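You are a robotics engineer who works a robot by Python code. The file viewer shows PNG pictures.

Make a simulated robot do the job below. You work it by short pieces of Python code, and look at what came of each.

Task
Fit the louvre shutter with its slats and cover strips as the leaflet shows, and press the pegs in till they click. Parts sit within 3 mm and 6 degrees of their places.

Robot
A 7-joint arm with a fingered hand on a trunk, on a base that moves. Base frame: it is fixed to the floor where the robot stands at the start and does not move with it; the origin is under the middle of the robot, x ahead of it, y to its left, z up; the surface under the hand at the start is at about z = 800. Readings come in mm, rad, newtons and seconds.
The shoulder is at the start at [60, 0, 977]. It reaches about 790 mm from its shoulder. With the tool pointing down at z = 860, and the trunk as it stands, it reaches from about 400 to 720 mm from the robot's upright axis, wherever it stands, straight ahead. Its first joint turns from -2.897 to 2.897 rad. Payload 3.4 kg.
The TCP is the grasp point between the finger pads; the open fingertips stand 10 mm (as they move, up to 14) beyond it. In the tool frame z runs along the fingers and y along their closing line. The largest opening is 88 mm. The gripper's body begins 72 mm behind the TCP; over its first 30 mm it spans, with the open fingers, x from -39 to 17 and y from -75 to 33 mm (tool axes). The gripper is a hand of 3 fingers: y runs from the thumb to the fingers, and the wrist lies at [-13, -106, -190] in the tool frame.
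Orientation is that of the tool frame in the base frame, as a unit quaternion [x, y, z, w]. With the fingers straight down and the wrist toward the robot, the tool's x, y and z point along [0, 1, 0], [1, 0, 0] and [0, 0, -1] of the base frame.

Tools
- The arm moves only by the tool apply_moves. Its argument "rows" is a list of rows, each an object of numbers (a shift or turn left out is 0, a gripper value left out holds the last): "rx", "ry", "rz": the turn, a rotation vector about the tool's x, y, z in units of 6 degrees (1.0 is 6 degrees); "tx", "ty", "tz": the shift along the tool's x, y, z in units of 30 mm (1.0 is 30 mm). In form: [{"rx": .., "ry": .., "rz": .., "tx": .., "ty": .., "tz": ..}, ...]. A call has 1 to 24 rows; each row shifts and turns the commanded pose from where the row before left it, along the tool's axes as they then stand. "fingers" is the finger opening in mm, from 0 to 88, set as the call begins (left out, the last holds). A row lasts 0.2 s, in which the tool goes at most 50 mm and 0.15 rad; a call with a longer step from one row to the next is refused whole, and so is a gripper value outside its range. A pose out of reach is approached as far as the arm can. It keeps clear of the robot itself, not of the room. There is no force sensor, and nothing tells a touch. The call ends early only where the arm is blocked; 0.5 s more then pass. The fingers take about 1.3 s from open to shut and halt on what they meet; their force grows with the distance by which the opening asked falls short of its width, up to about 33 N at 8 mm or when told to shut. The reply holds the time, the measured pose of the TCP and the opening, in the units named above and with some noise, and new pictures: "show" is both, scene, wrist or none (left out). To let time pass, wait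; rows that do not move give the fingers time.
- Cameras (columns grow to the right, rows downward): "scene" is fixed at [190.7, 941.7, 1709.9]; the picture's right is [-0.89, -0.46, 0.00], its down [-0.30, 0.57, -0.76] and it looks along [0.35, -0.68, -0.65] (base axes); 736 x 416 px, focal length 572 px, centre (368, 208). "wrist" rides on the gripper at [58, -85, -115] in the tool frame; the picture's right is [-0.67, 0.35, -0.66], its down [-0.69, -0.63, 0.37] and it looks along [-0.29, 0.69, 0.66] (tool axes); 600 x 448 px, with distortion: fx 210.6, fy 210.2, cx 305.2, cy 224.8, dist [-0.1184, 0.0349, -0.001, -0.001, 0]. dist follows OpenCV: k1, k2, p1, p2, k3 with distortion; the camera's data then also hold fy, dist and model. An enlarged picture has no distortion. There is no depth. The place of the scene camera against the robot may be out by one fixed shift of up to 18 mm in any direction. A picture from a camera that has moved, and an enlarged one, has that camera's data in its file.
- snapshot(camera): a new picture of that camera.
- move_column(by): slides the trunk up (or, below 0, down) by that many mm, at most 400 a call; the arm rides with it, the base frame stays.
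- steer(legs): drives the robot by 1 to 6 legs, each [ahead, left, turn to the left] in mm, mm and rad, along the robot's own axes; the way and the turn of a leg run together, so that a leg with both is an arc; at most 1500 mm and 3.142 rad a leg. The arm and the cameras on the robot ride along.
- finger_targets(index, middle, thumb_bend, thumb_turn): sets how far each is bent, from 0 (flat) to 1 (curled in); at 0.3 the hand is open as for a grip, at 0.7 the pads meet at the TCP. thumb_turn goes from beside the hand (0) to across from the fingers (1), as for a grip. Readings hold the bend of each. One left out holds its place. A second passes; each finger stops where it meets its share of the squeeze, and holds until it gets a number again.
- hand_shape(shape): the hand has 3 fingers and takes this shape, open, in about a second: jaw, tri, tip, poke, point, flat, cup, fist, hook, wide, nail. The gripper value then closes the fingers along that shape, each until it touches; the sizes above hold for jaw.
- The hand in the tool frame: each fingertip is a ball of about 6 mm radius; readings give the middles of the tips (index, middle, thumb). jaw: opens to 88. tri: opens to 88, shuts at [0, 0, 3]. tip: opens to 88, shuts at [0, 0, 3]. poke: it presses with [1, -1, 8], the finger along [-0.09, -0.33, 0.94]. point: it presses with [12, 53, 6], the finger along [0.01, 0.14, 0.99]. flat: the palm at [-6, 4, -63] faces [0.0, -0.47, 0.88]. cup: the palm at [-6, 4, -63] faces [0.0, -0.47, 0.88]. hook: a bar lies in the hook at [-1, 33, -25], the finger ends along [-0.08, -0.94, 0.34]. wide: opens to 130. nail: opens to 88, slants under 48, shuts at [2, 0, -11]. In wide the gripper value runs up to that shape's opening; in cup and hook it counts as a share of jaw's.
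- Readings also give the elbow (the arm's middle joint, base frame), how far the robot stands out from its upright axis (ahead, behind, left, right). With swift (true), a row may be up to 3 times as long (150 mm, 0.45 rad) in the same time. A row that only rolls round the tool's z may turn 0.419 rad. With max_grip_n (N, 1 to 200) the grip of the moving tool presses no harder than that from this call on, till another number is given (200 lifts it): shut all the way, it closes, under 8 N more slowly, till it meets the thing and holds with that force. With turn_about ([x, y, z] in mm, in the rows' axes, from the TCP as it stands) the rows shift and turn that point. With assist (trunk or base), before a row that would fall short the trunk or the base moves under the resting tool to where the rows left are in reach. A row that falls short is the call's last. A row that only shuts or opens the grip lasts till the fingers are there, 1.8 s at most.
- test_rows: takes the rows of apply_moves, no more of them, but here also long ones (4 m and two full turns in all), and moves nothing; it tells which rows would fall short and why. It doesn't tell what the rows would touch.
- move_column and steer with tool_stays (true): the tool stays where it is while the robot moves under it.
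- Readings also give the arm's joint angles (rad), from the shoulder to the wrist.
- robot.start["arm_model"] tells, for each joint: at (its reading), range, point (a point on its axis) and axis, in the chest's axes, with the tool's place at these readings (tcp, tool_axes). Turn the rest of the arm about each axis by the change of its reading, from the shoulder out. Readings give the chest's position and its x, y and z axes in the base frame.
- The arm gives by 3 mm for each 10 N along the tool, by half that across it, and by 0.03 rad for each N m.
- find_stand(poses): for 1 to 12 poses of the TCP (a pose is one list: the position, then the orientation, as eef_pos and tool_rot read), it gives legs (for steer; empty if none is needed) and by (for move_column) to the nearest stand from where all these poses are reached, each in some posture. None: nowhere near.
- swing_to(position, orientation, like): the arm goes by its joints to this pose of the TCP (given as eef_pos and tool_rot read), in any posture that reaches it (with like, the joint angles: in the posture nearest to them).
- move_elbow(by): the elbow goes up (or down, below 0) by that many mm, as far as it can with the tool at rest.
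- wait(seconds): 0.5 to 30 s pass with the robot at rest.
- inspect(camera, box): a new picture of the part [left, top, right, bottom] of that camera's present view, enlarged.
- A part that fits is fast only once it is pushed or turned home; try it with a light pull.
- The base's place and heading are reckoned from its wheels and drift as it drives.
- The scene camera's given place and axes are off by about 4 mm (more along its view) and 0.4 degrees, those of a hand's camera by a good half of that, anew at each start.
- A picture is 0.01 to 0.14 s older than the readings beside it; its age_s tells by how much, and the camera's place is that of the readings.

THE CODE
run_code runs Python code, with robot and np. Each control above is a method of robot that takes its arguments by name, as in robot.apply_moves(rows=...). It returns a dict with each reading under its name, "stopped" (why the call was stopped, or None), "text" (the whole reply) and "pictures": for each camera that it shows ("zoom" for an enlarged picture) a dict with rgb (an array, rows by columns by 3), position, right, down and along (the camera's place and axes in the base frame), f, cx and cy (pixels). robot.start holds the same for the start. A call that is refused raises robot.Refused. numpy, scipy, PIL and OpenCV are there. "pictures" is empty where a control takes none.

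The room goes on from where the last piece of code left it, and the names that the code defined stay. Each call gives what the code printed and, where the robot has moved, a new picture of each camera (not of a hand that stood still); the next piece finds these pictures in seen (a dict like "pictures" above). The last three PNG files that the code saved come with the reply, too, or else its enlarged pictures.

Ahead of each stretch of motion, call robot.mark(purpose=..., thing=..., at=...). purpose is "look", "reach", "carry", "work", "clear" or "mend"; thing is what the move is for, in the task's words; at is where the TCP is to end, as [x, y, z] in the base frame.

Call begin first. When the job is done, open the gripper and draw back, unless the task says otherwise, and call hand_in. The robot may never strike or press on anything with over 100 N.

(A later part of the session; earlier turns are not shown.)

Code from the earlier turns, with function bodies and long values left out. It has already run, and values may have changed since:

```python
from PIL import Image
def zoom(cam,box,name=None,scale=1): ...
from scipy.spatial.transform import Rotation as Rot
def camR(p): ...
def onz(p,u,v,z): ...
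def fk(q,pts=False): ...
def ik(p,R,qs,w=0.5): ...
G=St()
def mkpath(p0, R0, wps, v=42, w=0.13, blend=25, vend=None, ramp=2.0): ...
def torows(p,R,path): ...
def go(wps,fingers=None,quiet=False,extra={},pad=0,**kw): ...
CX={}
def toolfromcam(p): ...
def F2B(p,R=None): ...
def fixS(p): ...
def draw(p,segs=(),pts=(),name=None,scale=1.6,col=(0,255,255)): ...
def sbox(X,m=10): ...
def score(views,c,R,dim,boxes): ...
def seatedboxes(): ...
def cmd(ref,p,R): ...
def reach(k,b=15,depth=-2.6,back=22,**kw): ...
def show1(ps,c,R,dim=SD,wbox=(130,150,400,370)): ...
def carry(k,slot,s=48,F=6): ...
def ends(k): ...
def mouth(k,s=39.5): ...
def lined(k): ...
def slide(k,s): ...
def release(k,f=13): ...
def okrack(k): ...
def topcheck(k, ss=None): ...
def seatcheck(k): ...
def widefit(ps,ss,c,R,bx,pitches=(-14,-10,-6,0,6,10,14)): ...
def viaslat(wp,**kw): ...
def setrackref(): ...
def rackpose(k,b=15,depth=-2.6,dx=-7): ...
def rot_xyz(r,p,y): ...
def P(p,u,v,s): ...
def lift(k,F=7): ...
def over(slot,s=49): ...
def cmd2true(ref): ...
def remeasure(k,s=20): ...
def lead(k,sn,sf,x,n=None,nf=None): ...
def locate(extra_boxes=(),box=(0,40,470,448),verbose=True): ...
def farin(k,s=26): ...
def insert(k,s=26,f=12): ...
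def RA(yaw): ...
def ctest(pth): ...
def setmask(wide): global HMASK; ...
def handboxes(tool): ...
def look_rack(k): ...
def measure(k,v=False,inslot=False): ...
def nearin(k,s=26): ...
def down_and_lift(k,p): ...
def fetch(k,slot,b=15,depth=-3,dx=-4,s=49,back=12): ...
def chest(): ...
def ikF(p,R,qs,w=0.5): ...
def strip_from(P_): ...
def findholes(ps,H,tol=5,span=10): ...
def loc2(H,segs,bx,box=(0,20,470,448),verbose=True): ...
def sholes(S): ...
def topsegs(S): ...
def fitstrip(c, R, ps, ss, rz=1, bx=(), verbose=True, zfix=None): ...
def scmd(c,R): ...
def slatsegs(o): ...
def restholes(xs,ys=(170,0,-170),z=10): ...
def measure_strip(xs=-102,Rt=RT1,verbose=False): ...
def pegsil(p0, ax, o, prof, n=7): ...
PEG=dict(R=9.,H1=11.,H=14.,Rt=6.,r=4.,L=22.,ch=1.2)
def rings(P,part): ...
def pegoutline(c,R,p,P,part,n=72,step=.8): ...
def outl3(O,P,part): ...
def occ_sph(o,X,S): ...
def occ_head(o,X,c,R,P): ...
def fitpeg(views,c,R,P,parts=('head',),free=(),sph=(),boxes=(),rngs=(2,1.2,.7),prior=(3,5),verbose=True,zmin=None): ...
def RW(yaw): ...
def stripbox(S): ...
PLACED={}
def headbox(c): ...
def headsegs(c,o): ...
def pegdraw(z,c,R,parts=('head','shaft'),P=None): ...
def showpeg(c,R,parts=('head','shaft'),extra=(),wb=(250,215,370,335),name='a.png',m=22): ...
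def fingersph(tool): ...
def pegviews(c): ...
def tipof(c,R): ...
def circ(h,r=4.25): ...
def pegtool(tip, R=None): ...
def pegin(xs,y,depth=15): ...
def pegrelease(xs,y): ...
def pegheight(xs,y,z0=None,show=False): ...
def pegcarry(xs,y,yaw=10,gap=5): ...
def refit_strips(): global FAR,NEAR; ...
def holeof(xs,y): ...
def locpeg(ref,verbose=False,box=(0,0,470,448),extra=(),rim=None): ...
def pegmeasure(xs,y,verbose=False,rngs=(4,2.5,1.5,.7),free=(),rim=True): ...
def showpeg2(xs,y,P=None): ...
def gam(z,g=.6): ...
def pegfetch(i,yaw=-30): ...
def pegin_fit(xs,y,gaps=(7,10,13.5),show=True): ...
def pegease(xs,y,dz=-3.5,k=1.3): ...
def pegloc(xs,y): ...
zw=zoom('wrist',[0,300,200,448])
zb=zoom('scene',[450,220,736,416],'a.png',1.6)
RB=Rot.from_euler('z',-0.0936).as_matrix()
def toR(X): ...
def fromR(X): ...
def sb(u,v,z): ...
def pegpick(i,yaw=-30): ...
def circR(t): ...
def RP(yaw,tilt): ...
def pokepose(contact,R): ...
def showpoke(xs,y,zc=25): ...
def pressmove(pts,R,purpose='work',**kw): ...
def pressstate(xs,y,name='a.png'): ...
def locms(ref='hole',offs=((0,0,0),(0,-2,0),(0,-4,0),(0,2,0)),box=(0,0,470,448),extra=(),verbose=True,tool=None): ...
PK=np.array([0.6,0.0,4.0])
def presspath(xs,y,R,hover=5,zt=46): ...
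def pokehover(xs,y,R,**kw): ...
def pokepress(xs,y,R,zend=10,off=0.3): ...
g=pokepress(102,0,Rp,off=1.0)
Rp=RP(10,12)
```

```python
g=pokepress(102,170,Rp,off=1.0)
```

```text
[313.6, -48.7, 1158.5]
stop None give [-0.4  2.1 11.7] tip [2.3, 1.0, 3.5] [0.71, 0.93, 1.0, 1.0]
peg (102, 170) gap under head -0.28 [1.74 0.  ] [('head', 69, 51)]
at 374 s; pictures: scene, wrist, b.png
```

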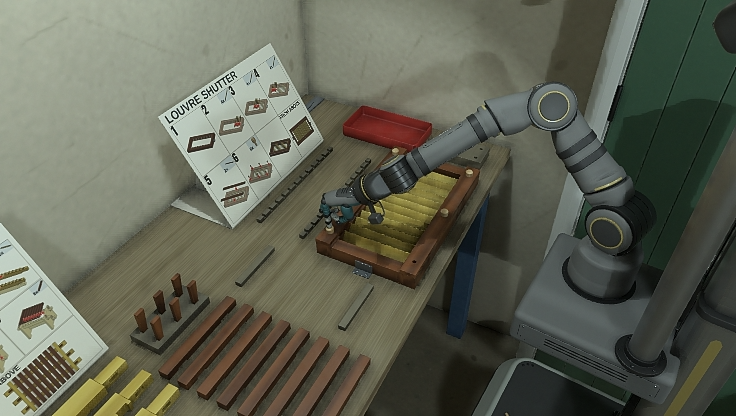

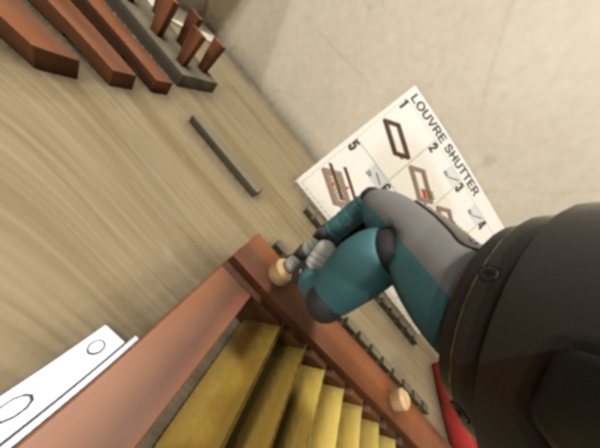

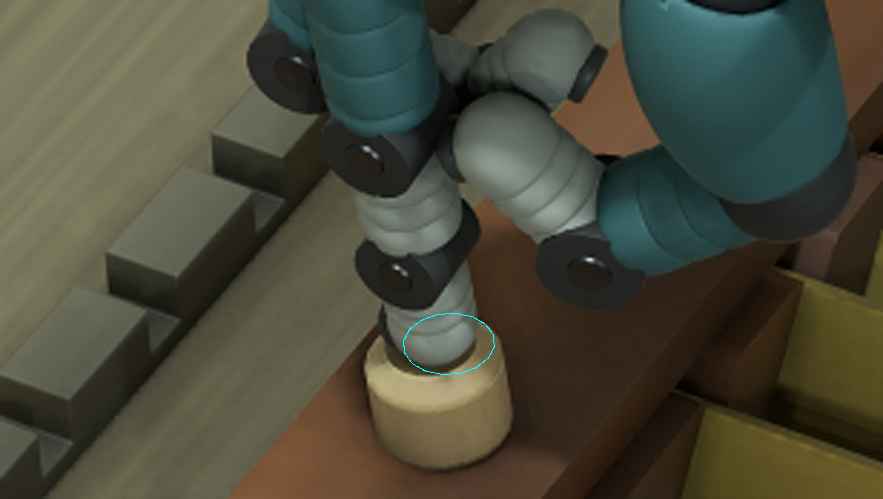

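```python
robot.mark(purpose='clear',thing='peg',at=(G.cp+[0,0,45]).tolist())
r=go([(G.cp+[0,0,45],G.cR,14)],ramp=1.3)
def SB(p):
    q=fixS(p); o,Rm=F2B(np.array(q['position']),camR(q)); q=dict(q); q['position']=o; q['right'],q['down'],q['along']=Rm.T; return q
zs2=SB(zoom('scene',[470,380,540,416],'a.png')); zb2=SB(zb); print(zs2['position'])
def sb(u,v,z): return toR(onz(zb2,u/1.6,v/1.6,z))
for z in (260,270,280,290,300,310,320):
    a=[toR(onz(zs2,u,v,z)) for u,v in ((432,0),(220,415))]; b=[toR(onz(zw,u/1.4,v/1.4,z)) for u,v in ((325,480),(447,623),(0,620),(190,482))]
    print(z,'scene front',np.round([x[:2] for x in a]).tolist(),'right',sb(600,533,z).round()[:2],sb(790,625,z).round()[:2],'wrist',np.round([x[:2] for x in b]).tolist(),'peg',toR(onz(zs2,381,395,z+9)).round())
for z in (740,750,760,770):
    print(z,'ring',sb(586,165,z).round(),sb(835,235,z).round(),'top corners',sb(425,318,z).round(),sb(578,46,z).round(),sb(958,570,z).round(),'pole',sb(852,455,z).round())
for z in (660,680,700): print('bottom corner',sb(412,392,z).round(),sb(925,622,z).round())
```

```text
5 rows t 375.3 stop None pos [685.6 152.1 899.2] err [-0.33  1.94  0.24] rot err(deg) [ 0.53  0.2  -0.17] w 0.0 q [ 0.32  0.68  0.94  1.63 -1.45  0.5   1.14]
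[ 186.4   948.5  1710.23]
260 scene front [[184.0, -68.0], [184.0, 79.0]] right [  49. -152.] [-110. -151.] wrist [[185.0, 115.0], [184.0, 12.0], [102.0, 162.0], [157.0, 159.0]] peg [150.  57. 269.]
270 scene front [[183.0, -61.0], [183.0, 85.0]] right [  49. -145.] [-109. -143.] wrist [[187.0, 117.0], [185.0, 15.0], [105.0, 163.0], [159.0, 160.0]] peg [149.  63. 279.]
280 scene front [[182.0, -54.0], [182.0, 91.0]] right [  48. -137.] [-108. -136.] wrist [[188.0, 119.0], [187.0, 18.0], [108.0, 164.0], [161.0, 161.0]] peg [148.  69. 289.]
290 scene front [[181.0, -47.0], [181.0, 97.0]] right [  48. -129.] [-108. -128.] wrist [[190.0, 120.0], [188.0, 21.0], [110.0, 165.0], [163.0, 162.0]] peg [148.  76. 299.]
300 scene front [[180.0, -40.0], [180.0, 103.0]] right [  48. -122.] [-107. -120.] wrist [[191.0, 122.0], [190.0, 24.0], [113.0, 166.0], [165.0, 163.0]] peg [147.  82. 309.]
310 scene front [[179.0, -33.0], [179.0, 109.0]] right [  48. -114.] [-106. -113.] wrist [[193.0, 123.0], [192.0, 27.0], [116.0, 167.0], [167.0, 164.0]] peg [146.  88. 319.]
320 scene front [[178.0, -26.0], [178.0, 116.0]] right [  48. -106.] [-105. -105.] wrist [[195.0, 125.0], [193.0, 30.0], [118.0, 168.0], [169.0, 165.0]] peg [145.  94. 329.]
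740 ring [141. -65. 740.] [-19. -91. 740.] top corners [185. 121. 740.] [ 184. -180.  740.] [-136.  130.  740.] pole [-68.  83. 740.]
750 ring [140. -54. 750.] [-18. -80. 750.] top corners [183. 130. 750.] [ 182. -168.  750.] [-134.  139.  750.] pole [-67.  92. 750.]
760 ring [139. -44. 760.] [-18. -70. 760.] top corners [181. 138. 760.] [ 181. -156.  760.] [-133.  147.  760.] pole [-66. 101. 760.]
770 ring [137. -33. 770.] [-17. -59. 770.] top corners [180. 147. 770.] [ 179. -145.  770.] [-131.  156.  770.] pole [-65. 110. 770.]
bottom corner [182. 116. 660.] [-140.  110.  660.]
bottom corner [179. 132. 680.] [-137.  126.  680.]
bottom corner [176. 148. 700.] [-133.  142.  700.]
at 375 s; pictures: scene, wrist, a.png
```

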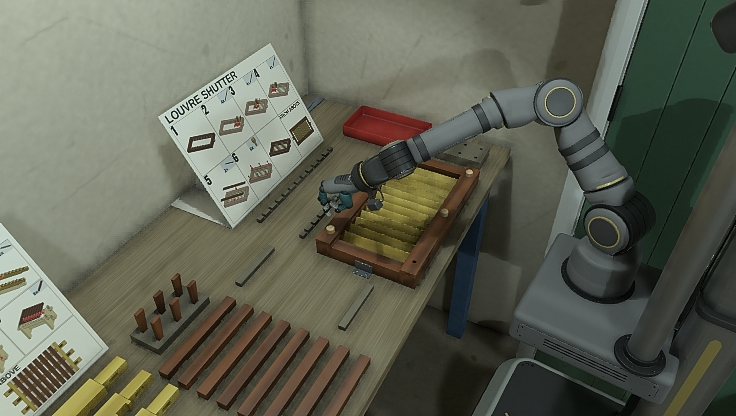

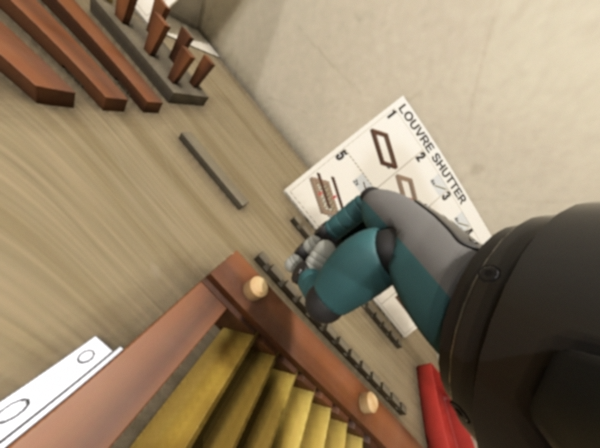

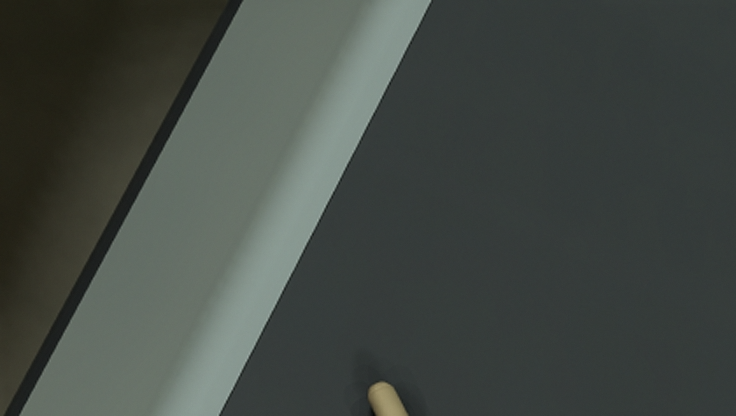

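```python
ZD=253.
def deckR(az,al):
    # az: azimuth of the shaft direction in the robot frame; al: lean of the hand toward the head's end
    s=np.array([np.cos(np.radians(az)),np.sin(np.radians(az)),0]); a=np.radians(al)
    z=s*np.sin(a)+np.array([0,0,-np.cos(a)]); x=s*np.cos(a)+np.array([0,0,np.sin(a)]); return np.c_[x,np.cross(z,x),z]
def testpose(pR,RR,via=()):
    pth=[(fromR(p),RB@R) for p,R in via]+[(fromR(pR),RB@RR)]
    return robot.test_rows(rows=torows(G.cp,G.cR,pth))['text']
for al,dz in ((40,12),(40,60),(0,12)):
    print(al,dz,testpose([130,70,ZD+dz],deckR(-41,al)),'\n')
print(robot.find_stand(poses=[list(fromR([130,70,ZD+12]))+list(Rot.from_matrix(RB@deckR(-41,40)).as_quat())]))
```

```text
40 12 would fall short: row 1 (row 1: the arm would meet the robot's body; short by 200.0 mm and 0.628 rad; the last pose is in reach with the trunk moved by -150.0 mm; with assist the robot looks for a place from which the rows are in reach)
fingertips at the last pose, as now bent (base frame): [[205.0, 56.0, 265.0], [184.0, 84.0, 291.0], [193.0, 73.0, 295.0]] 

40 60 would fall short: row 1 (row 1: the arm would meet the robot's body; short by 134.0 mm and 0.436 rad; the last pose is in reach with the trunk moved by -100.0 mm; with assist the robot looks for a place from which the rows are in reach)
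fingertips at the last pose, as now bent (base frame): [[205.0, 56.0, 313.0], [184.0, 83.0, 339.0], [193.0, 73.0, 343.0]] 

0 12 would fall short: row 1 (row 1: the arm would meet the robot's body; short by 136.0 mm and 0.436 rad; the last pose is in reach with the trunk moved by -100.0 mm; with assist the robot looks for a place from which the rows are in reach)
fingertips at the last pose, as now bent (base frame): [[204.0, 57.0, 263.0], [200.0, 66.0, 305.0], [209.0, 56.0, 299.0]] 

{'stopped': None, 'text': 'legs: []\nby: -200.0', 'legs': [], 'by': -200.0, 'pictures': {}}
at 375 s; pictures: scene, wrist
```

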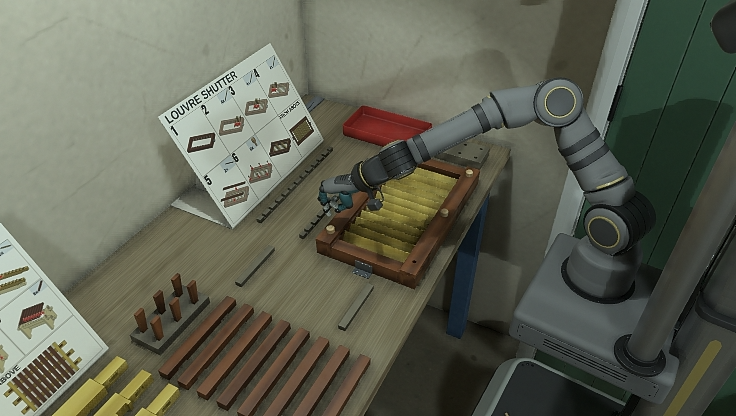

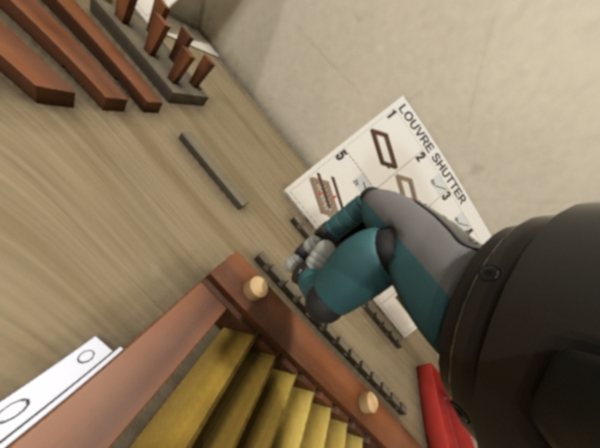

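```python
for al,dz in ((40,6),(40,0),(40,-10),(40,-30),(45,8),(30,8)):
    print(al,dz,testpose([130,70,ZD+dz],deckR(-41,al)).split('rad;')[1].split('\n')[0])
def ikR(p,R,zc,qs,w=.5):
    q,e=ik(np.array(p,float)-[0,0,zc],R,np.array(qs,float),w); P=fk(q,True)[2]+[0,0,zc]; return q,round(e,1),P
def boxd(X,lo,hi): return np.linalg.norm(np.maximum(np.maximum(lo-X,X-hi),0),axis=-1)
def clear(q,zc):
    t,R,P=fk(q,True); P=P+[0,0,zc]; t=t+[0,0,zc]; lo=np.array([-135,-150,zc-290]); hi=np.array([183,150,zc-207])
    fa=np.linspace(P[3],P[5],20); cam=t+R@[58,-85,-115]
    pole=lambda X: np.min(np.where(X[:,2]>zc-210,np.linalg.norm(X[:,:2]-[-66,108],axis=1),999))
    return dict(fore=round(boxd(fa,lo,hi).min()),cam=cam.round().tolist(),pole=round(pole(np.r_[fa,np.linspace(P[1],P[3],10)])),elbow=P[3].round().tolist(),wrist=P[5].round().tolist())
for zc in (827,777,727):
    for seed in ([-1.4,1.9,0,1.2,0,.8,0],[-1.4,1.9,0,1.2,-2,.8,2],[-1.4,1.9,0,1.2,2,-.8,-2],[-1.4,1.9,0,1.2,0,.8,2.5]):
        q,e,P=ikR([130,70,ZD+10],deckR(-41,40),zc,seed); print(zc,q,e,clear(q,zc))
```

```text
40 6  the last pose is in reach with the trunk moved by -150.0 mm; with assist the robot looks for a place from which the rows are in reach)
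40 0  no clear posture reaches the last pose from here; it does with the base -141.0 mm ahead and 141.0 to the left and the trunk moved by -150.0; with assist the robot looks for a place from which the rows are in reach)
40 -10  no clear posture reaches the last pose from here; it does with the base -141.0 mm ahead and 141.0 to the left and the trunk moved by -150.0; with assist the robot looks for a place from which the rows are in reach)
40 -30  no clear posture reaches the last pose from here; it does with the base -200.0 mm ahead and 0.0 to the left and the trunk moved by -300.0; with assist the robot looks for a place from which the rows are in reach)
45 8  the last pose is in reach with the trunk moved by -200.0 mm; with assist the robot looks for a place from which the rows are in reach)
30 8  the last pose is in reach with the trunk moved by -150.0 mm; with assist the robot looks for a place from which the rows are in reach)
827 [-1.13  1.92  0.2   1.35 -0.66  0.9  -1.91] 0.0 {'fore': 70, 'cam': [164.0, 153.0, 388.0], 'pole': 159, 'elbow': [153.0, 214.0, 707.0], 'wrist': [100.0, 236.0, 400.0]}
827 [-1.65  1.91 -0.18  1.35 -2.84 -0.83  0.7 ] 0.0 {'fore': 84, 'cam': [164.0, 153.0, 388.0], 'pole': 121, 'elbow': [48.0, 234.0, 708.0], 'wrist': [100.0, 236.0, 400.0]}
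827 [-1.88  1.97 -0.34  1.35  0.7   0.92 -2.65] 0.0 {'fore': 74, 'cam': [164.0, 153.0, 388.0], 'pole': 96, 'elbow': [3.0, 220.0, 697.0], 'wrist': [100.0, 236.0, 400.0]}
827 [-2.28  2.04 -0.55  1.65  1.51  1.08  2.98] 49.1 {'fore': 33, 'cam': [189.0, 122.0, 406.0], 'pole': 39, 'elbow': [-69.0, 177.0, 684.0], 'wrist': [126.0, 199.0, 441.0]}
777 [-1.09  1.72  0.22  1.61 -0.72  0.88 -1.83] 0.0 {'fore': 81, 'cam': [164.0, 153.0, 388.0], 'pole': 162, 'elbow': [171.0, 227.0, 705.0], 'wrist': [100.0, 236.0, 400.0]}
777 [-1.66  1.71 -0.18  1.61 -2.84 -0.77  0.67] 0.0 {'fore': 91, 'cam': [164.0, 153.0, 388.0], 'pole': 119, 'elbow': [43.0, 252.0, 707.0], 'wrist': [100.0, 236.0, 400.0]}
777 [-1.87  1.76 -0.32  1.61  0.65  0.85 -2.69] 0.0 {'fore': 88, 'cam': [164.0, 153.0, 388.0], 'pole': 95, 'elbow': [-3.0, 241.0, 695.0], 'wrist': [100.0, 236.0, 400.0]}
777 [-2.46  2.03 -0.64  1.78  1.57  1.29  2.98] 37.7 {'fore': 23, 'cam': [187.0, 133.0, 399.0], 'pole': 12, 'elbow': [-100.0, 155.0, 638.0], 'wrist': [124.0, 211.0, 428.0]}
727 [-1.05  1.54  0.25  1.82 -0.75  0.87 -1.77] 0.0 {'fore': 84, 'cam': [164.0, 153.0, 388.0], 'pole': 163, 'elbow': [183.0, 230.0, 701.0], 'wrist': [100.0, 236.0, 400.0]}
727 [-1.68  1.53 -0.19  1.82 -2.84 -0.75  0.64] 0.0 {'fore': 89, 'cam': [164.0, 153.0, 388.0], 'pole': 117, 'elbow': [38.0, 260.0, 706.0], 'wrist': [100.0, 236.0, 400.0]}
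727 [-1.87  1.57 -0.32  1.82  0.61  0.82 -2.72] 0.0 {'fore': 88, 'cam': [164.0, 153.0, 388.0], 'pole': 95, 'elbow': [-6.0, 252.0, 694.0], 'wrist': [100.0, 236.0, 400.0]}
727 [-2.6   1.99 -0.71  1.93  1.57  1.44  2.98] 27.1 {'fore': 21, 'cam': [183.0, 141.0, 395.0], 'pole': 16, 'elbow': [-123.0, 136.0, 597.0], 'wrist': [119.0, 221.0, 418.0]}
at 375 s; pictures: scene, wrist
```

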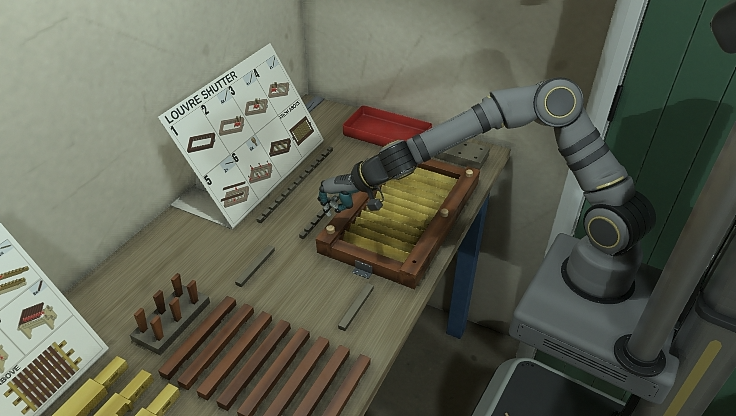

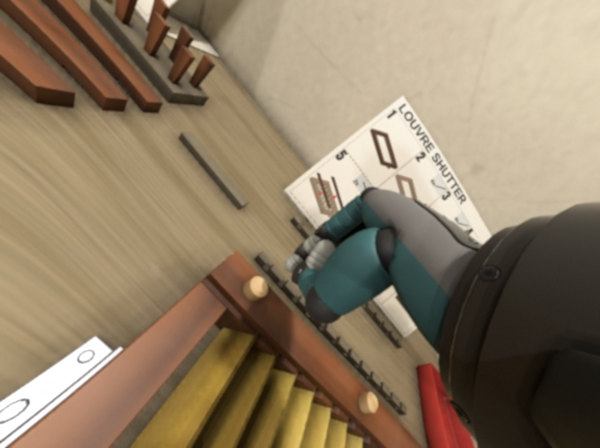

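```python
HP=np.array([[0,0,12],[5,55,0],[0,-55,0],[-39,-75,-72],[17,33,-72],[-39,33,-72],[17,-75,-102],[58,-85,-115],[80,-85,-115],[-13,-106,-190]],float)
def edge_d(X):   # distance of robot-frame points from the table slab (with 100 mm of things on it)
    B=np.array([fromR(x) for x in X]); return boxd(B,np.array([445,-430,700]),np.array([1200,1500,860])).min()
def info(q,zc):
    t,R,P=fk(q,True); P=P+[0,0,zc]; t=t+[0,0,zc]; H=t+HP@R.T; lo=np.array([-135,-150,zc-290]); hi=np.array([183,150,zc-207])
    fa=np.linspace(P[3],P[5],10); ua=np.linspace(P[1],P[3],8)[3:]
    return 'tcp %s z %s y %s elbow %s wrist %s | hand-table %d arm-table %d hand-carr %d fore-carr %d ymax %d'%(t.round(),R[:,2].round(2),R[:,1].round(2),P[3].round(),P[5].round(),edge_d(H),edge_d(np.r_[fa,ua]),boxd(H,lo,hi).min(),boxd(fa,lo,hi).min(),H[:,1].max())
Q0=np.array(G.r['joint angles'])
Q1=np.array([-1.2,0.55,0.25,1.75,-0.7,0.85,-1.6])
for s in np.linspace(0,1,9): print(info(Q0+(Q1-Q0)*s,977))
print()
Rd=deckR(-41,40); pre=np.array([130,70,ZD+10])-Rd[:,2]*110+[0,20,0]
Q2,e,_=ikR(pre,Rd,777,[-1.09,1.72,0.22,1.61,-0.72,0.88,-1.83]); print(Q2,e)
for s in np.linspace(0,1,9): print(info(Q1+(Q2-Q1)*s,777))
```

```text
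tcp [601. 211. 900.] z [ 0.2   0.06 -0.98] y [0.94 0.25 0.21] elbow [ 240.  -31. 1166.] wrist [ 465.  160. 1062.] | hand-table 27 arm-table 202 hand-carr 383 fore-carr 383 ymax 259
tcp [560. 255. 873.] z [ 0.21 -0.15 -0.97] y [0.82 0.56 0.09] elbow [ 241.    2. 1168.] wrist [ 439.  214. 1050.] | hand-table 1 arm-table 189 hand-carr 335 fore-carr 371 ymax 297
tcp [517. 291. 854.] z [ 0.29 -0.32 -0.9 ] y [ 0.61  0.79 -0.08] elbow [ 236.   34. 1169.] wrist [ 406.  262. 1039.] | hand-table 0 arm-table 178 hand-carr 291 fore-carr 355 ymax 348
tcp [474. 321. 840.] z [ 0.43 -0.42 -0.8 ] y [ 0.34  0.9  -0.29] elbow [ 225.   64. 1171.] wrist [ 368.  303. 1029.] | hand-table 0 arm-table 169 hand-carr 257 fore-carr 343 ymax 383
tcp [431. 348. 831.] z [ 0.59 -0.42 -0.69] y [ 0.05  0.87 -0.49] elbow [ 210.   91. 1173.] wrist [ 325.  339. 1021.] | hand-table 0 arm-table 162 hand-carr 234 fore-carr 335 ymax 416
tcp [387. 371. 826.] z [ 0.73 -0.34 -0.59] y [-0.22  0.71 -0.67] elbow [ 189.  114. 1175.] wrist [ 279.  368. 1015.] | hand-table 0 arm-table 167 hand-carr 225 fore-carr 332 ymax 442
tcp [341. 392. 823.] z [ 0.84 -0.18 -0.52] y [-0.4   0.45 -0.8 ] elbow [ 166.  133. 1177.] wrist [ 230.  389. 1010.] | hand-table 0 arm-table 186 hand-carr 229 fore-carr 333 ymax 453
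tcp [293. 410. 821.] z [ 0.87  0.03 -0.49] y [-0.49  0.12 -0.86] elbow [ 140.  147. 1180.] wrist [ 180.  405. 1007.] | hand-table 21 arm-table 216 hand-carr 244 fore-carr 338 ymax 450
tcp [241. 424. 819.] z [ 0.83  0.24 -0.51] y [-0.46 -0.22 -0.86] elbow [ 112.  156. 1182.] wrist [ 129.  413. 1006.] | hand-table 69 arm-table 254 hand-carr 241 fore-carr 343 ymax 460

[-1.16  1.47  0.4   1.74 -0.61  1.05 -1.73] 0.0
tcp [241. 424. 619.] z [ 0.83  0.24 -0.51] y [-0.46 -0.22 -0.86] elbow [112. 156. 982.] wrist [129. 413. 806.] | hand-table 77 arm-table 208 hand-carr 241 fore-carr 343 ymax 460
tcp [228. 402. 568.] z [ 0.8   0.18 -0.58] y [-0.5  -0.33 -0.8 ] elbow [121. 177. 962.] wrist [126. 415. 760.] | hand-table 120 arm-table 212 hand-carr 213 fore-carr 316 ymax 450
tcp [212. 375. 520.] z [ 0.76  0.11 -0.64] y [-0.54 -0.43 -0.72] elbow [128. 195. 939.] wrist [120. 411. 714.] | hand-table 149 arm-table 218 hand-carr 187 fore-carr 288 ymax 434
tcp [193. 343. 477.] z [ 0.72  0.03 -0.69] y [-0.58 -0.52 -0.63] elbow [135. 210. 915.] wrist [112. 403. 670.] | hand-table 169 arm-table 222 hand-carr 158 fore-carr 260 ymax 412
tcp [173. 306. 439.] z [ 0.68 -0.06 -0.73] y [-0.61 -0.6  -0.52] elbow [141. 223. 888.] wrist [103. 391. 627.] | hand-table 195 arm-table 216 hand-carr 127 fore-carr 233 ymax 391
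tcp [151. 267. 407.] z [ 0.64 -0.14 -0.76] y [-0.63 -0.67 -0.4 ] elbow [146. 233. 861.] wrist [ 92. 374. 587.] | hand-table 224 arm-table 208 hand-carr 97 fore-carr 207 ymax 374
tcp [127. 225. 381.] z [ 0.59 -0.24 -0.77] y [-0.65 -0.71 -0.27] elbow [150. 240. 832.] wrist [ 78. 354. 549.] | hand-table 255 arm-table 204 hand-carr 75 fore-carr 181 ymax 353
tcp [103. 181. 361.] z [ 0.54 -0.33 -0.78] y [-0.66 -0.74 -0.14] elbow [153. 244. 802.] wrist [ 63. 330. 515.] | hand-table 286 arm-table 201 hand-carr 67 fore-carr 156 ymax 330
tcp [ 77. 136. 347.] z [ 0.49 -0.42 -0.77] y [-0.66 -0.75  0.  ] elbow [154. 245. 772.] wrist [ 47. 303. 485.] | hand-table 316 arm-table 199 hand-carr 58 fore-carr 133 ymax 303
at 375 s; pictures: none, as the robot has not moved
```

```python
Q1=np.array([-1.2,0.3,0.25,1.75,-0.7,0.95,-1.5]); t1,R1=fk(Q1); t1=t1+[0,0,977]; print(info(Q1,977))
Qm=np.array([-0.4,0.3,0.55,1.75,-1.0,0.7,-0.1]); tm,Rm=fk(Qm); tm=tm+[0,0,977]; print(info(Qm,977))
wps=[(G.cp+RB@[-25,25,50],G.cR,25),(fromR(tm),RB@Rm,45),(fromR(t1),RB@R1,45)]
pth=mkpath(G.cp,G.cR,wps,blend=[25,120],w=.14,ramp=2); print(len(pth))
q=Q0.copy()
for p_,R_ in pth[1::2]:
    q,e,_=ikR(toR(p_),RB.T@R_,977,q,w=2); print(q,e,info(q,977).split('|')[0][:22],info(q,977).split('|')[1])
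ctest(pth)
```

```text
tcp [255. 423. 936.] z [ 0.9   0.21 -0.37] y [-0.39  0.01 -0.92] elbow [  92.  104. 1216.] wrist [ 122.  395. 1106.] | hand-table 101 arm-table 328 hand-carr 291 fore-carr 401 ymax 447
tcp [455. 312. 952.] z [ 0.61 -0.45 -0.65] y [ 0.31  0.89 -0.32] elbow [ 150.   57. 1217.] wrist [ 315.  303. 1118.] | hand-table 70 arm-table 260 hand-carr 292 fore-carr 394 ymax 374
26
[ 0.32  0.64  0.98  1.64 -1.4   0.55  1.11] 0.0 tcp [590. 221. 919.] z  hand-table 47 arm-table 221 hand-carr 384 fore-carr 392 ymax 269
[ 0.32  0.58  1.07  1.65 -1.32  0.63  0.95] 0.0 tcp [563. 243. 948.] z  hand-table 76 arm-table 253 hand-carr 377 fore-carr 404 ymax 289
[ 0.29  0.56  1.12  1.68 -1.32  0.69  0.74] 0.0 tcp [538. 259. 950.] z  hand-table 78 arm-table 258 hand-carr 361 fore-carr 404 ymax 303
[ 0.25  0.54  1.15  1.71 -1.33  0.76  0.53] 0.0 tcp [514. 274. 950.] z  hand-table 79 arm-table 260 hand-carr 336 fore-carr 400 ymax 329
[ 0.19  0.53  1.18  1.73 -1.34  0.82  0.33] 0.0 tcp [489. 290. 950.] z  hand-table 80 arm-table 260 hand-carr 313 fore-carr 395 ymax 351
[ 0.14  0.53  1.22  1.77 -1.34  0.88  0.13] 0.0 tcp [461. 307. 950.] z  hand-table 73 arm-table 259 hand-carr 295 fore-carr 391 ymax 368
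[ 0.08  0.53  1.25  1.8  -1.34  0.93 -0.07] 0.0 tcp [433. 324. 949.] z  hand-table 63 arm-table 261 hand-carr 282 fore-carr 386 ymax 388
[ 0.02  0.54  1.28  1.82 -1.34  0.99 -0.27] 0.0 tcp [403. 341. 947.] z  hand-table 54 arm-table 266 hand-carr 276 fore-carr 383 ymax 410
[-0.05  0.55  1.31  1.84 -1.32  1.05 -0.48] 0.0 tcp [371. 359. 945.] z  hand-table 45 arm-table 275 hand-carr 276 fore-carr 381 ymax 426
[-0.14  0.58  1.33  1.83 -1.31  1.11 -0.69] 0.0 tcp [338. 377. 943.] z  hand-table 41 arm-table 287 hand-carr 284 fore-carr 380 ymax 438
[-0.24  0.62  1.33  1.82 -1.29  1.19 -0.9 ] 0.0 tcp [305. 396. 940.] z  hand-table 62 arm-table 302 hand-carr 294 fore-carr 381 ymax 444
[-0.36  0.67  1.33  1.78 -1.28  1.28 -1.12] 0.0 tcp [272. 414. 938.] z  hand-table 91 arm-table 319 hand-carr 290 fore-carr 382 ymax 446
[-0.42  0.7   1.32  1.75 -1.27  1.32 -1.23] 0.0 tcp [255. 423. 936.] z  hand-table 101 arm-table 320 hand-carr 291 fore-carr 381 ymax 447
every row is in reach
fingertips at the last pose, as now bent (base frame): [[364.0, 393.0, 937.0], [326.0, 397.0, 957.0], [332.0, 385.0, 953.0]]
at 375 s; pictures: scene, wrist
```

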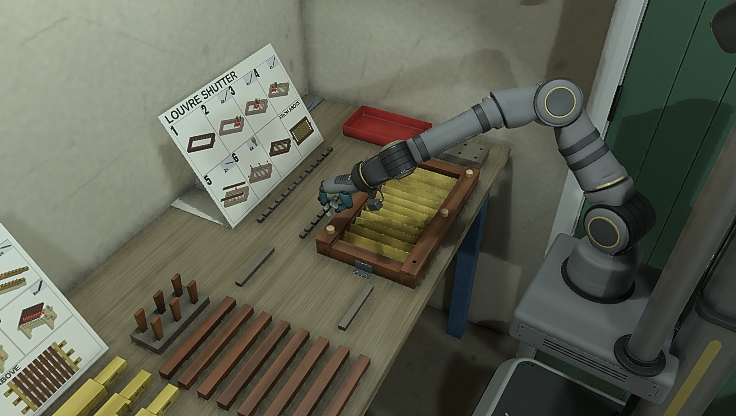

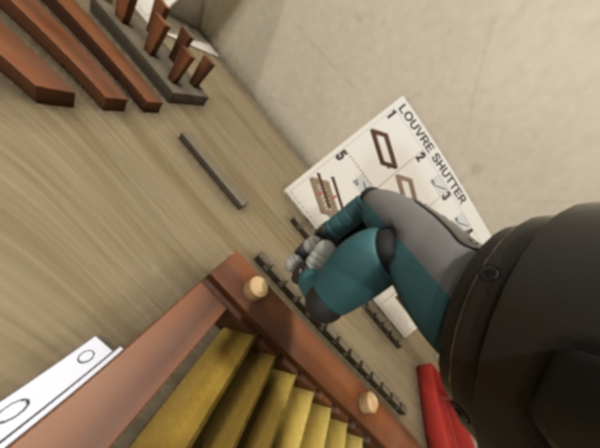

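```python
robot.mark(purpose='mend',thing='peg',at=wps[-1][0].tolist())
r=go(wps,blend=[25,120],w=.145,ramp=1.6); print(r['elbow'],info(np.array(r['joint angles']),977))
w=robot.snapshot(camera='wrist')['pictures']['wrist']; WA=w; Image.fromarray(w['rgb']).resize((1200,896),Image.LANCZOS).save('a.png')
for k in list(PLACED): pegheight(*k,z0=9.5)
```

```text
25 rows t 382.1 stop None pos [361.  395.1 939.8] err [-1.83  0.97  3.39] rot err(deg) [ 0.44 -0.14 -0.16] w 0.0 q [-0.4   0.69  1.34  1.76 -1.27  1.32 -1.23]
[281.8, 74.2, 1173.7] tcp [256. 422. 939.] z [ 0.9   0.21 -0.37] y [-0.39  0.02 -0.92] elbow [ 206.   98. 1173.] wrist [ 123.  393. 1109.] | hand-table 102 arm-table 320 hand-carr 291 fore-carr 382 ymax 445
peg (102, 0) gap under head 0.70 [ 0.34 -0.01] [('head', 108, 96)]
peg (102, 170) gap under head 0.43 [0.21 0.01] [('head', 108, 101)]
peg (102, -170) gap under head 0.35 [ 0.19 -0.  ] [('head', 108, 100)]
peg (-102, 0) gap under head 0.55 [-0.04 -0.05] [('head', 108, 106)]
peg (-102, -170) gap under head 0.52 [-0.   -0.05] [('head', 108, 104)]
at 382 s; pictures: scene, wrist, a.png
```

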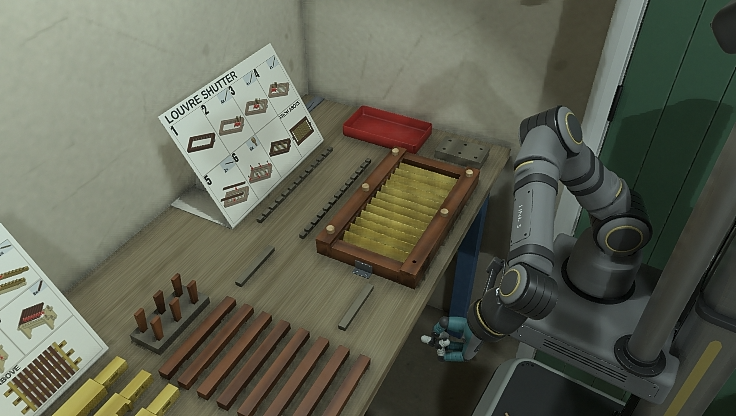

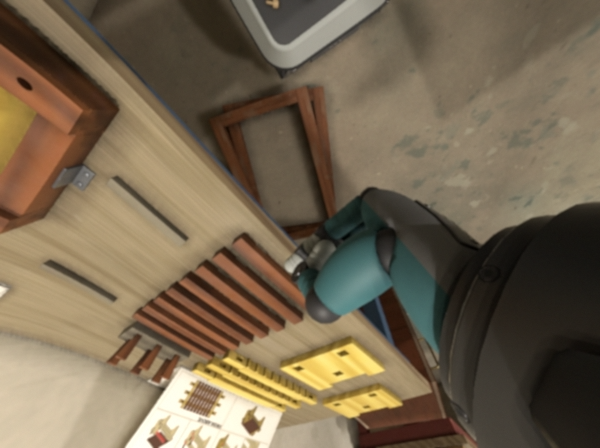

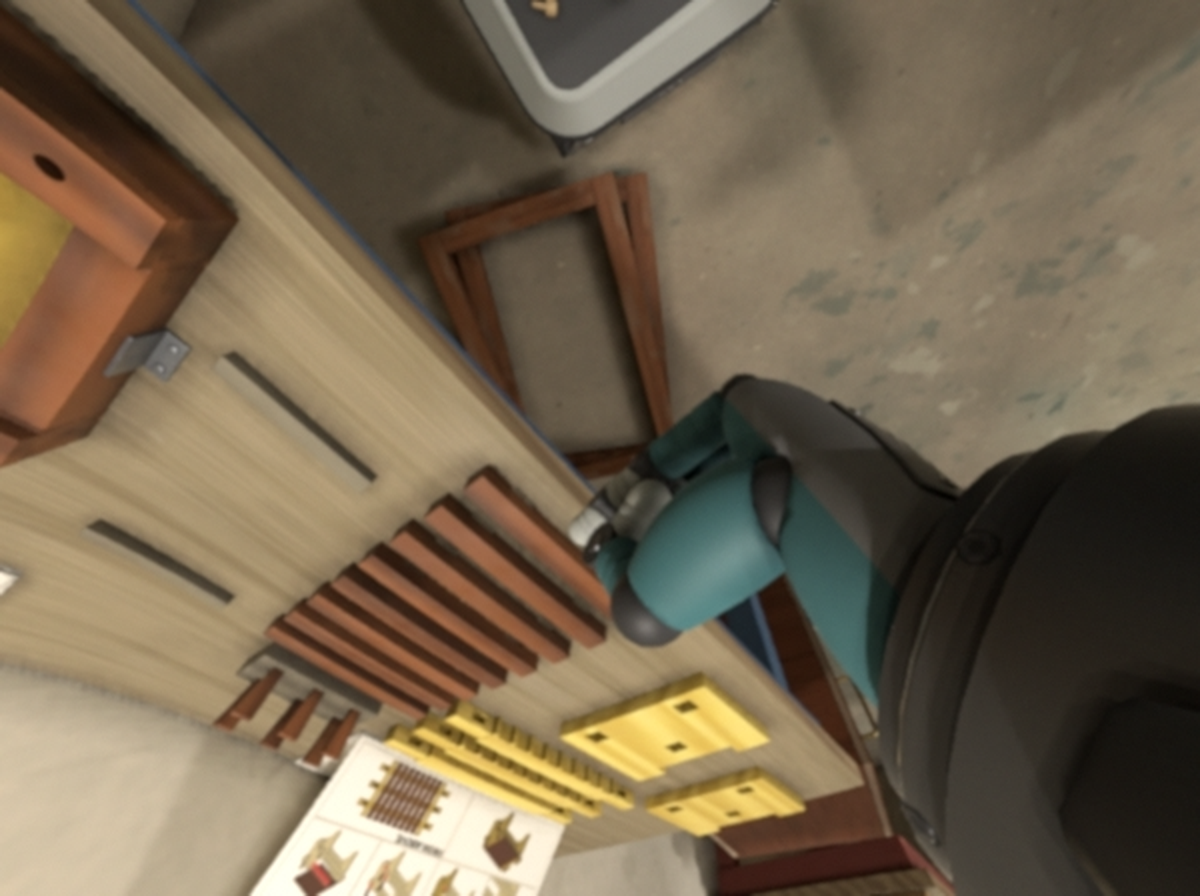

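```python
z1=zoom('wrist',[240,0,310,52]); z2=SB(zoom('scene',[470,380,540,416]))
I=Image.new('RGB',(1336,448)); I.paste(Image.fromarray(z1['rgb']),(0,0)); I.paste(Image.fromarray(z2['rgb']),(600,0)); I.save('a.png')
print(CX)
```

```text
{'S0': array([-9.89,  8.5 , -0.14, -0.  ,  0.  , -0.  ]), 'W0': array([-1.41,  1.21,  0.34, -0.  , -0.  ,  0.  ]), 'W1': array([-1.9 , -0.65,  0.77, -0.  ,  0.  ,  0.  ]), 'W2': array([ 1.06,  0.04,  1.18, -0.  ,  0.  ,  0.  ])}
at 382 s; pictures: a.png
```

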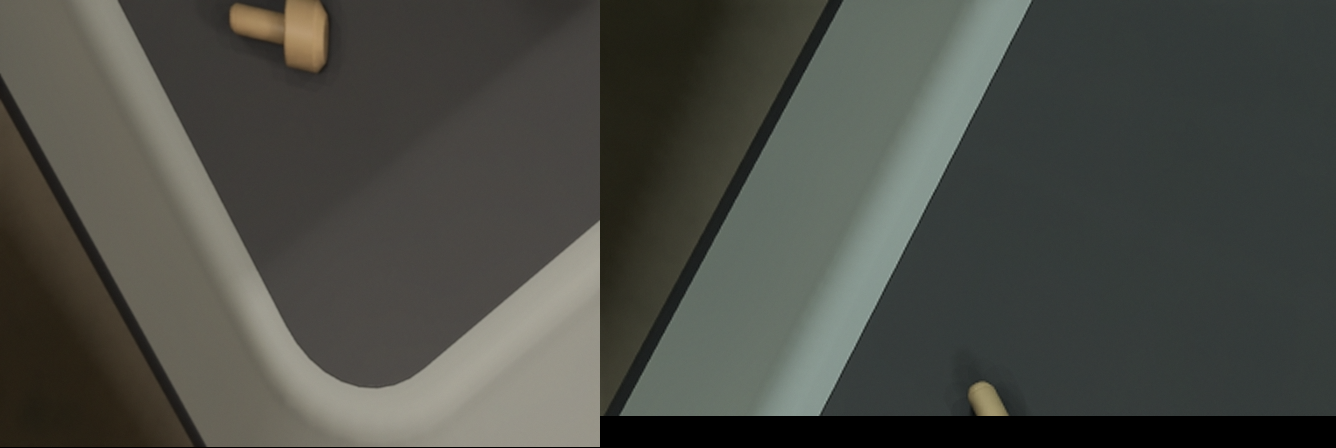

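```python
def camRob(q):
    q=dict(q); Rm=RB.T@camR(q); q['position']=toR(q['position']); q['right'],q['down'],q['along']=Rm.T; return q
def WR(p):
    tp,tR=toolfromcam(p); q=dict(p); q['position']=tp+tR@G.Mp; q['right'],q['down'],q['along']=(tR@G.MR).T; return camRob(q)
w1=WR(z1); s1=camRob(z2)
for z in (255,262,270):
    t=onz(w1,232,17,z); h=onz(w1,325,37,z); print(z,'tip',t.round(1),'headtop',h.round(1),'az',np.degrees(np.arctan2(*(t-h)[1::-1])).round(1),'len',np.linalg.norm(t-h).round(1),'scene tip',onz(s1,380,388,z).round(1))
def lying(az):  # peg frame: z from the tip to the head
    z=-np.array([np.cos(np.radians(az)),np.sin(np.radians(az)),0]); x=np.array([0,0,1.]); return np.c_[x,np.cross(z,x),z]
t=onz(w1,232,17,262); h=onz(w1,325,37,262); az=np.degrees(np.arctan2(*(t-h)[1::-1])); c=t+(h-t)*22.5/36.3
c,Rg,_=fitpeg([[w1]],c,lying(az),PEG,('head','shaft'),rngs=(3,2,1),prior=(np.array([10,10,.3]),4))
print(np.degrees(np.arctan2(-Rg[1,2],-Rg[0,2])))
draw(w1,pegdraw(w1,c,Rg),scale=2).crop((300,0,800,250)).save('a.png')
```

```text
255 tip [150.3  47.6 255. ] headtop [124.2  69.7 255. ] az -40.2 len 34.2 scene tip [152.2  46.3 255. ]
262 tip [150.7  50.2 262. ] headtop [124.8  72.1 262. ] az -40.2 len 33.9 scene tip [151.6  50.7 262. ]
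270 tip [151.1  53.1 270. ] headtop [125.5  74.8 270. ] az -40.2 len 33.6 scene tip [151.   55.7 270. ]
peg [131.5   45.47 210.06] axis [-0.75  0.66 -0.  ] {} [('head', 84, 49), ('shaft', 81, 79)]
-41.30649715382103
at 382 s; pictures: a.png
```

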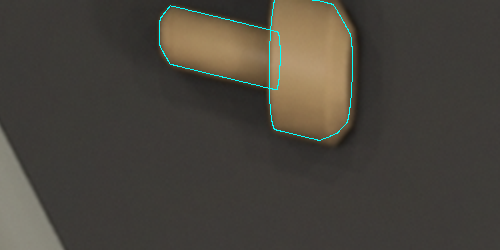

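```python
robot.mark(purpose='mend',thing='peg',at=(G.cp+[0,0,-200]).tolist())
r=robot.hand_shape(shape='tip'); G.r=r; print(r['fingertips'],r['bend'],r['width'])
r=robot.move_column(by=-200); G.r=r; G.cp=G.cp+[0,0,-200]; print(r['text'])
ZC=r['chest position'][2]; qn=np.array(r['joint angles'])
Rd=deckR(-41,42); PEGC=np.array([130.3,68.4,262.]); pre=PEGC-Rd[:,2]*70+[0,0,10]
Q2,e,_=ikR(pre,Rd,ZC,[-1.09,1.6,0.25,1.65,-0.72,0.95,-1.8]); print(Q2,e)
for s in np.linspace(0,1,9): print(info(qn+(Q2-qn)*s,ZC))
```

```text
[[0.1, 43.9, 2.7], [-8.5, -2.7, -39.2], [-0.2, -47.6, 2.1]] [0.33, 0.93, 0.34, 0.98] 79.2
t: 385.9
eef_pos: [362.5, 393.3, 741.1]
tool_rot: [0.593, -0.578, 0.346, -0.441]
width: 82.8
shape: tip
bend: [0.3, 0.93, 0.34, 0.98]
fingertips: [[-0.2, 49.0, 3.1], [-8.5, -2.7, -39.2], [-0.9, -49.6, 0.7]]
joint angles: [-0.401, 0.688, 1.34, 1.752, -1.267, 1.321, -1.234]
elbow: [279.5, 71.6, 972.8]
trunk travel left (down, up): [-250.0, 340.0]
robot x, y, heading: [69.6, -4.2, -0.094]
stands out: [285.0, 271.0, 455.0, 259.0]
chest position: [68.6, -2.0, 777.1]
chest axes: [[0.9956, -0.0934, 0.0005], [0.0934, 0.9956, -0.0012], [-0.0004, 0.0013, 1.0]]
[-1.14  1.54  0.33  1.76 -0.67  0.97 -1.72] 0.0
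tcp [257. 422. 741.] z [ 0.9   0.21 -0.38] y [-0.39  0.02 -0.92] elbow [205.  97. 974.] wrist [125. 393. 911.] | hand-table 59 arm-table 198 hand-carr 292 fore-carr 383 ymax 446
tcp [238. 416. 668.] z [ 0.83  0.19 -0.52] y [-0.51 -0.12 -0.85] elbow [216. 120. 951.] wrist [131. 406. 858.] | hand-table 71 arm-table 174 hand-carr 255 fore-carr 353 ymax 449
tcp [212. 399. 597.] z [ 0.75  0.14 -0.65] y [-0.6  -0.27 -0.75] elbow [222. 143. 926.] wrist [130. 413. 798.] | hand-table 111 arm-table 156 hand-carr 220 fore-carr 319 ymax 446
tcp [182. 371. 531.] z [ 0.67  0.07 -0.74] y [-0.66 -0.4  -0.63] elbow [223. 166. 900.] wrist [121. 413. 736.] | hand-table 158 arm-table 144 hand-carr 188 fore-carr 283 ymax 432
tcp [152. 333. 471.] z [ 0.6  -0.03 -0.8 ] y [-0.7  -0.51 -0.5 ] elbow [218. 188. 871.] wrist [108. 403. 673.] | hand-table 185 arm-table 141 hand-carr 153 fore-carr 247 ymax 406
tcp [125. 284. 420.] z [ 0.54 -0.13 -0.83] y [-0.71 -0.6  -0.36] elbow [209. 207. 842.] wrist [ 93. 383. 611.] | hand-table 224 arm-table 149 hand-carr 110 fore-carr 210 ymax 383
tcp [105. 227. 378.] z [ 0.5  -0.24 -0.83] y [-0.7  -0.67 -0.23] elbow [195. 222. 812.] wrist [ 78. 353. 553.] | hand-table 264 arm-table 160 hand-carr 77 fore-carr 173 ymax 353
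tcp [ 94. 164. 346.] z [ 0.49 -0.35 -0.8 ] y [-0.68 -0.72 -0.11] elbow [179. 234. 782.] wrist [ 67. 314. 501.] | hand-table 299 arm-table 176 hand-carr 67 fore-carr 139 ymax 314
tcp [ 95.  99. 324.] z [ 0.5  -0.44 -0.74] y [-0.66 -0.75  0.  ] elbow [160. 242. 752.] wrist [ 61. 268. 457.] | hand-table 325 arm-table 194 hand-carr 34 fore-carr 108 ymax 268
at 386 s; pictures: scene, wrist
```

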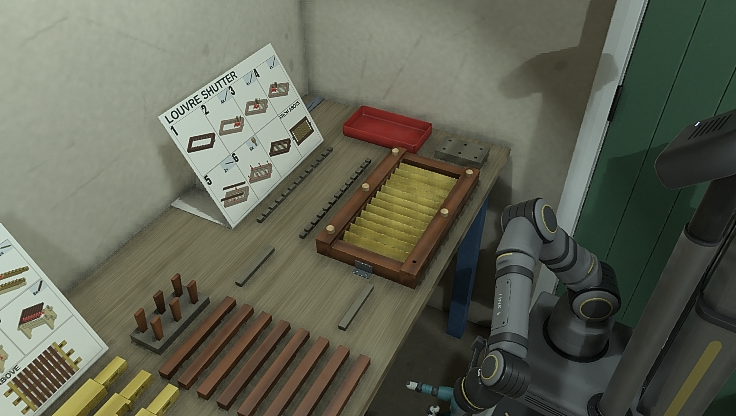

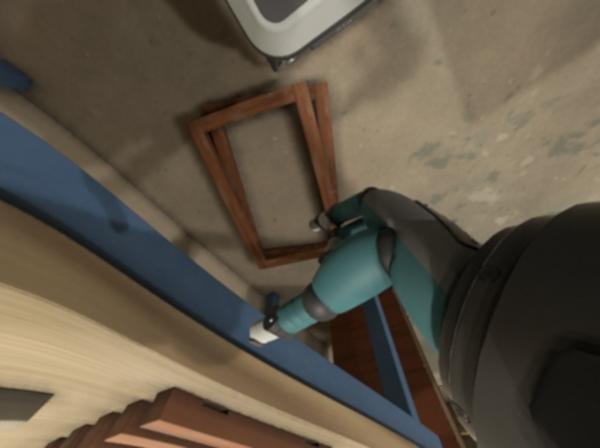

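```python
pre=PEGC+[-18,52,46]
Q2,e,_=ikR(pre,Rd,ZC,Q2); print(Q2,e)
for s in np.linspace(.5,1,5): print(info(qn+(Q2-qn)*s,ZC))
robot.mark(purpose='mend',thing='peg',at=fromR(pre).tolist())
r=robot.swing_to(position=fromR(pre).tolist(),orientation=Rot.from_matrix(RB@Rd).as_quat().tolist(),like=Q2.tolist()); G.r=r; print(r['text'])
G.cp,G.cR=fromR(pre),RB@Rd
```

```text
[-1.12  1.6   0.32  1.62 -0.66  1.04 -1.79] 0.0
tcp [167. 342. 471.] z [ 0.6  -0.05 -0.8 ] y [-0.71 -0.5  -0.5 ] elbow [221. 188. 864.] wrist [124. 414. 671.] | hand-table 172 arm-table 138 hand-carr 163 fore-carr 248 ymax 416
tcp [142. 297. 416.] z [ 0.54 -0.15 -0.83] y [-0.72 -0.59 -0.36] elbow [212. 207. 833.] wrist [110. 397. 607.] | hand-table 211 arm-table 145 hand-carr 125 fore-carr 212 ymax 397
tcp [123. 243. 371.] z [ 0.5  -0.25 -0.83] y [-0.71 -0.66 -0.23] elbow [199. 222. 801.] wrist [ 96. 370. 545.] | hand-table 254 arm-table 157 hand-carr 95 fore-carr 177 ymax 370
tcp [112. 183. 334.] z [ 0.49 -0.35 -0.8 ] y [-0.69 -0.72 -0.11] elbow [182. 232. 769.] wrist [ 85. 334. 489.] | hand-table 293 arm-table 173 hand-carr 86 fore-carr 145 ymax 334
tcp [112. 120. 308.] z [ 0.5  -0.44 -0.74] y [-0.66 -0.75 -0.  ] elbow [163. 238. 737.] wrist [ 79. 290. 441.] | hand-table 324 arm-table 191 hand-carr 61 fore-carr 116 ymax 290
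t: 388.5
eef_pos: [192.7, 104.8, 308.1]
tool_rot: [0.858, -0.367, 0.33, 0.142]
width: 82.8
shape: tip
bend: [0.3, 0.93, 0.34, 0.98]
fingertips: [[-0.2, 49.0, 3.1], [-8.5, -2.7, -39.2], [-0.9, -49.6, 0.7]]
joint angles: [-1.108, 1.599, 0.326, 1.63, -0.681, 1.044, -1.778]
elbow: [256.0, 215.0, 735.5]
trunk travel left (down, up): [-250.0, 340.0]
robot x, y, heading: [69.6, -4.2, -0.094]
stands out: [263.0, 271.0, 345.0, 259.0]
chest position: [68.5, -2.0, 776.8]
chest axes: [[0.9956, -0.0934, 0.0007], [0.0934, 0.9956, -0.0012], [-0.0006, 0.0013, 1.0]]
at 389 s; pictures: scene, wrist
```

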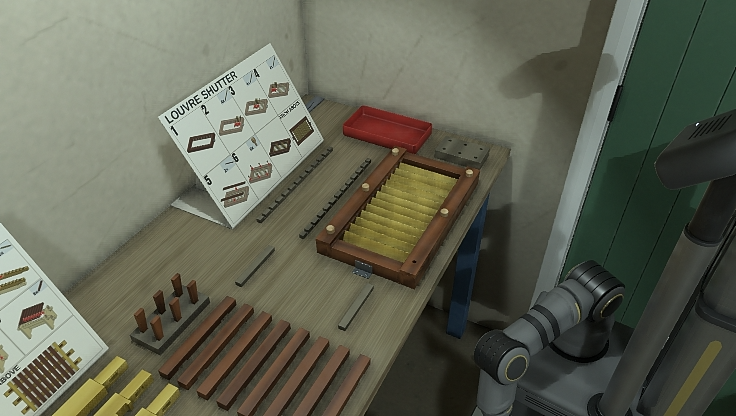

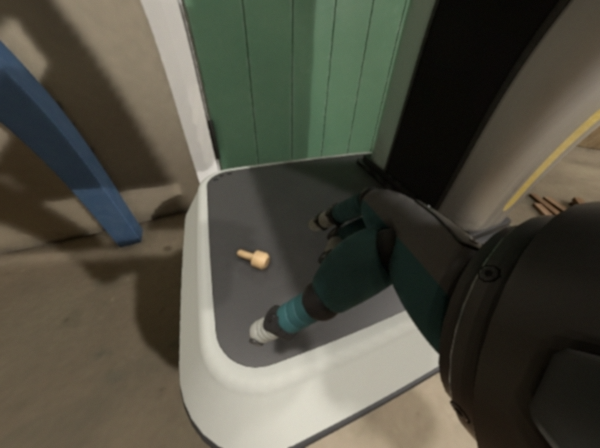

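```python
w2=WR(zoom('wrist',[215,230,295,290]))
c=PEGC-lying(-41)[:,2]*5.2
for pr in (5,.3):
    c2,R2,_=fitpeg([[w2]],c,lying(-41),PEG,('head','shaft'),rngs=(6,4,2,1,.6),prior=(np.array([10,10,pr]),4))
    print('az',np.degrees(np.arctan2(-R2[1,2],-R2[0,2])),'head centre',c2+R2[:,2]*5.2)
A=draw(w2,pegdraw(w2,c2,R2),scale=1.3)
wf=WR(robot.snapshot(camera='wrist')['pictures']['wrist'])
def mat(z,xf=184,yh=158): return [(np.array([xf,-yh+30,z]),np.array([xf,yh-30,z])),(np.array([xf-30,yh,z]),np.array([-100,yh,z])),(np.array([xf-30,-yh,z]),np.array([-100,-yh,z]))]
B=draw(wf,mat(253),scale=2).crop((300,250,950,830))
I=Image.new('RGB',(1430,582)); I.paste(A,(0,0)); I.paste(B,(780,0)); I.save('a.png')
```

```text
peg [136.3   58.13 250.77] axis [-0.74  0.67  0.05] {} [('head', 108, 95), ('shaft', 79, 72)]
az -42.392991390301 head centre [132.47  61.63 251.01]
peg [136.3   58.12 250.77] axis [-0.74  0.67  0.04] {} [('head', 108, 93), ('shaft', 79, 67)]
az -42.37512211940381 head centre [132.46  61.62 251.01]
at 389 s; pictures: a.png
```

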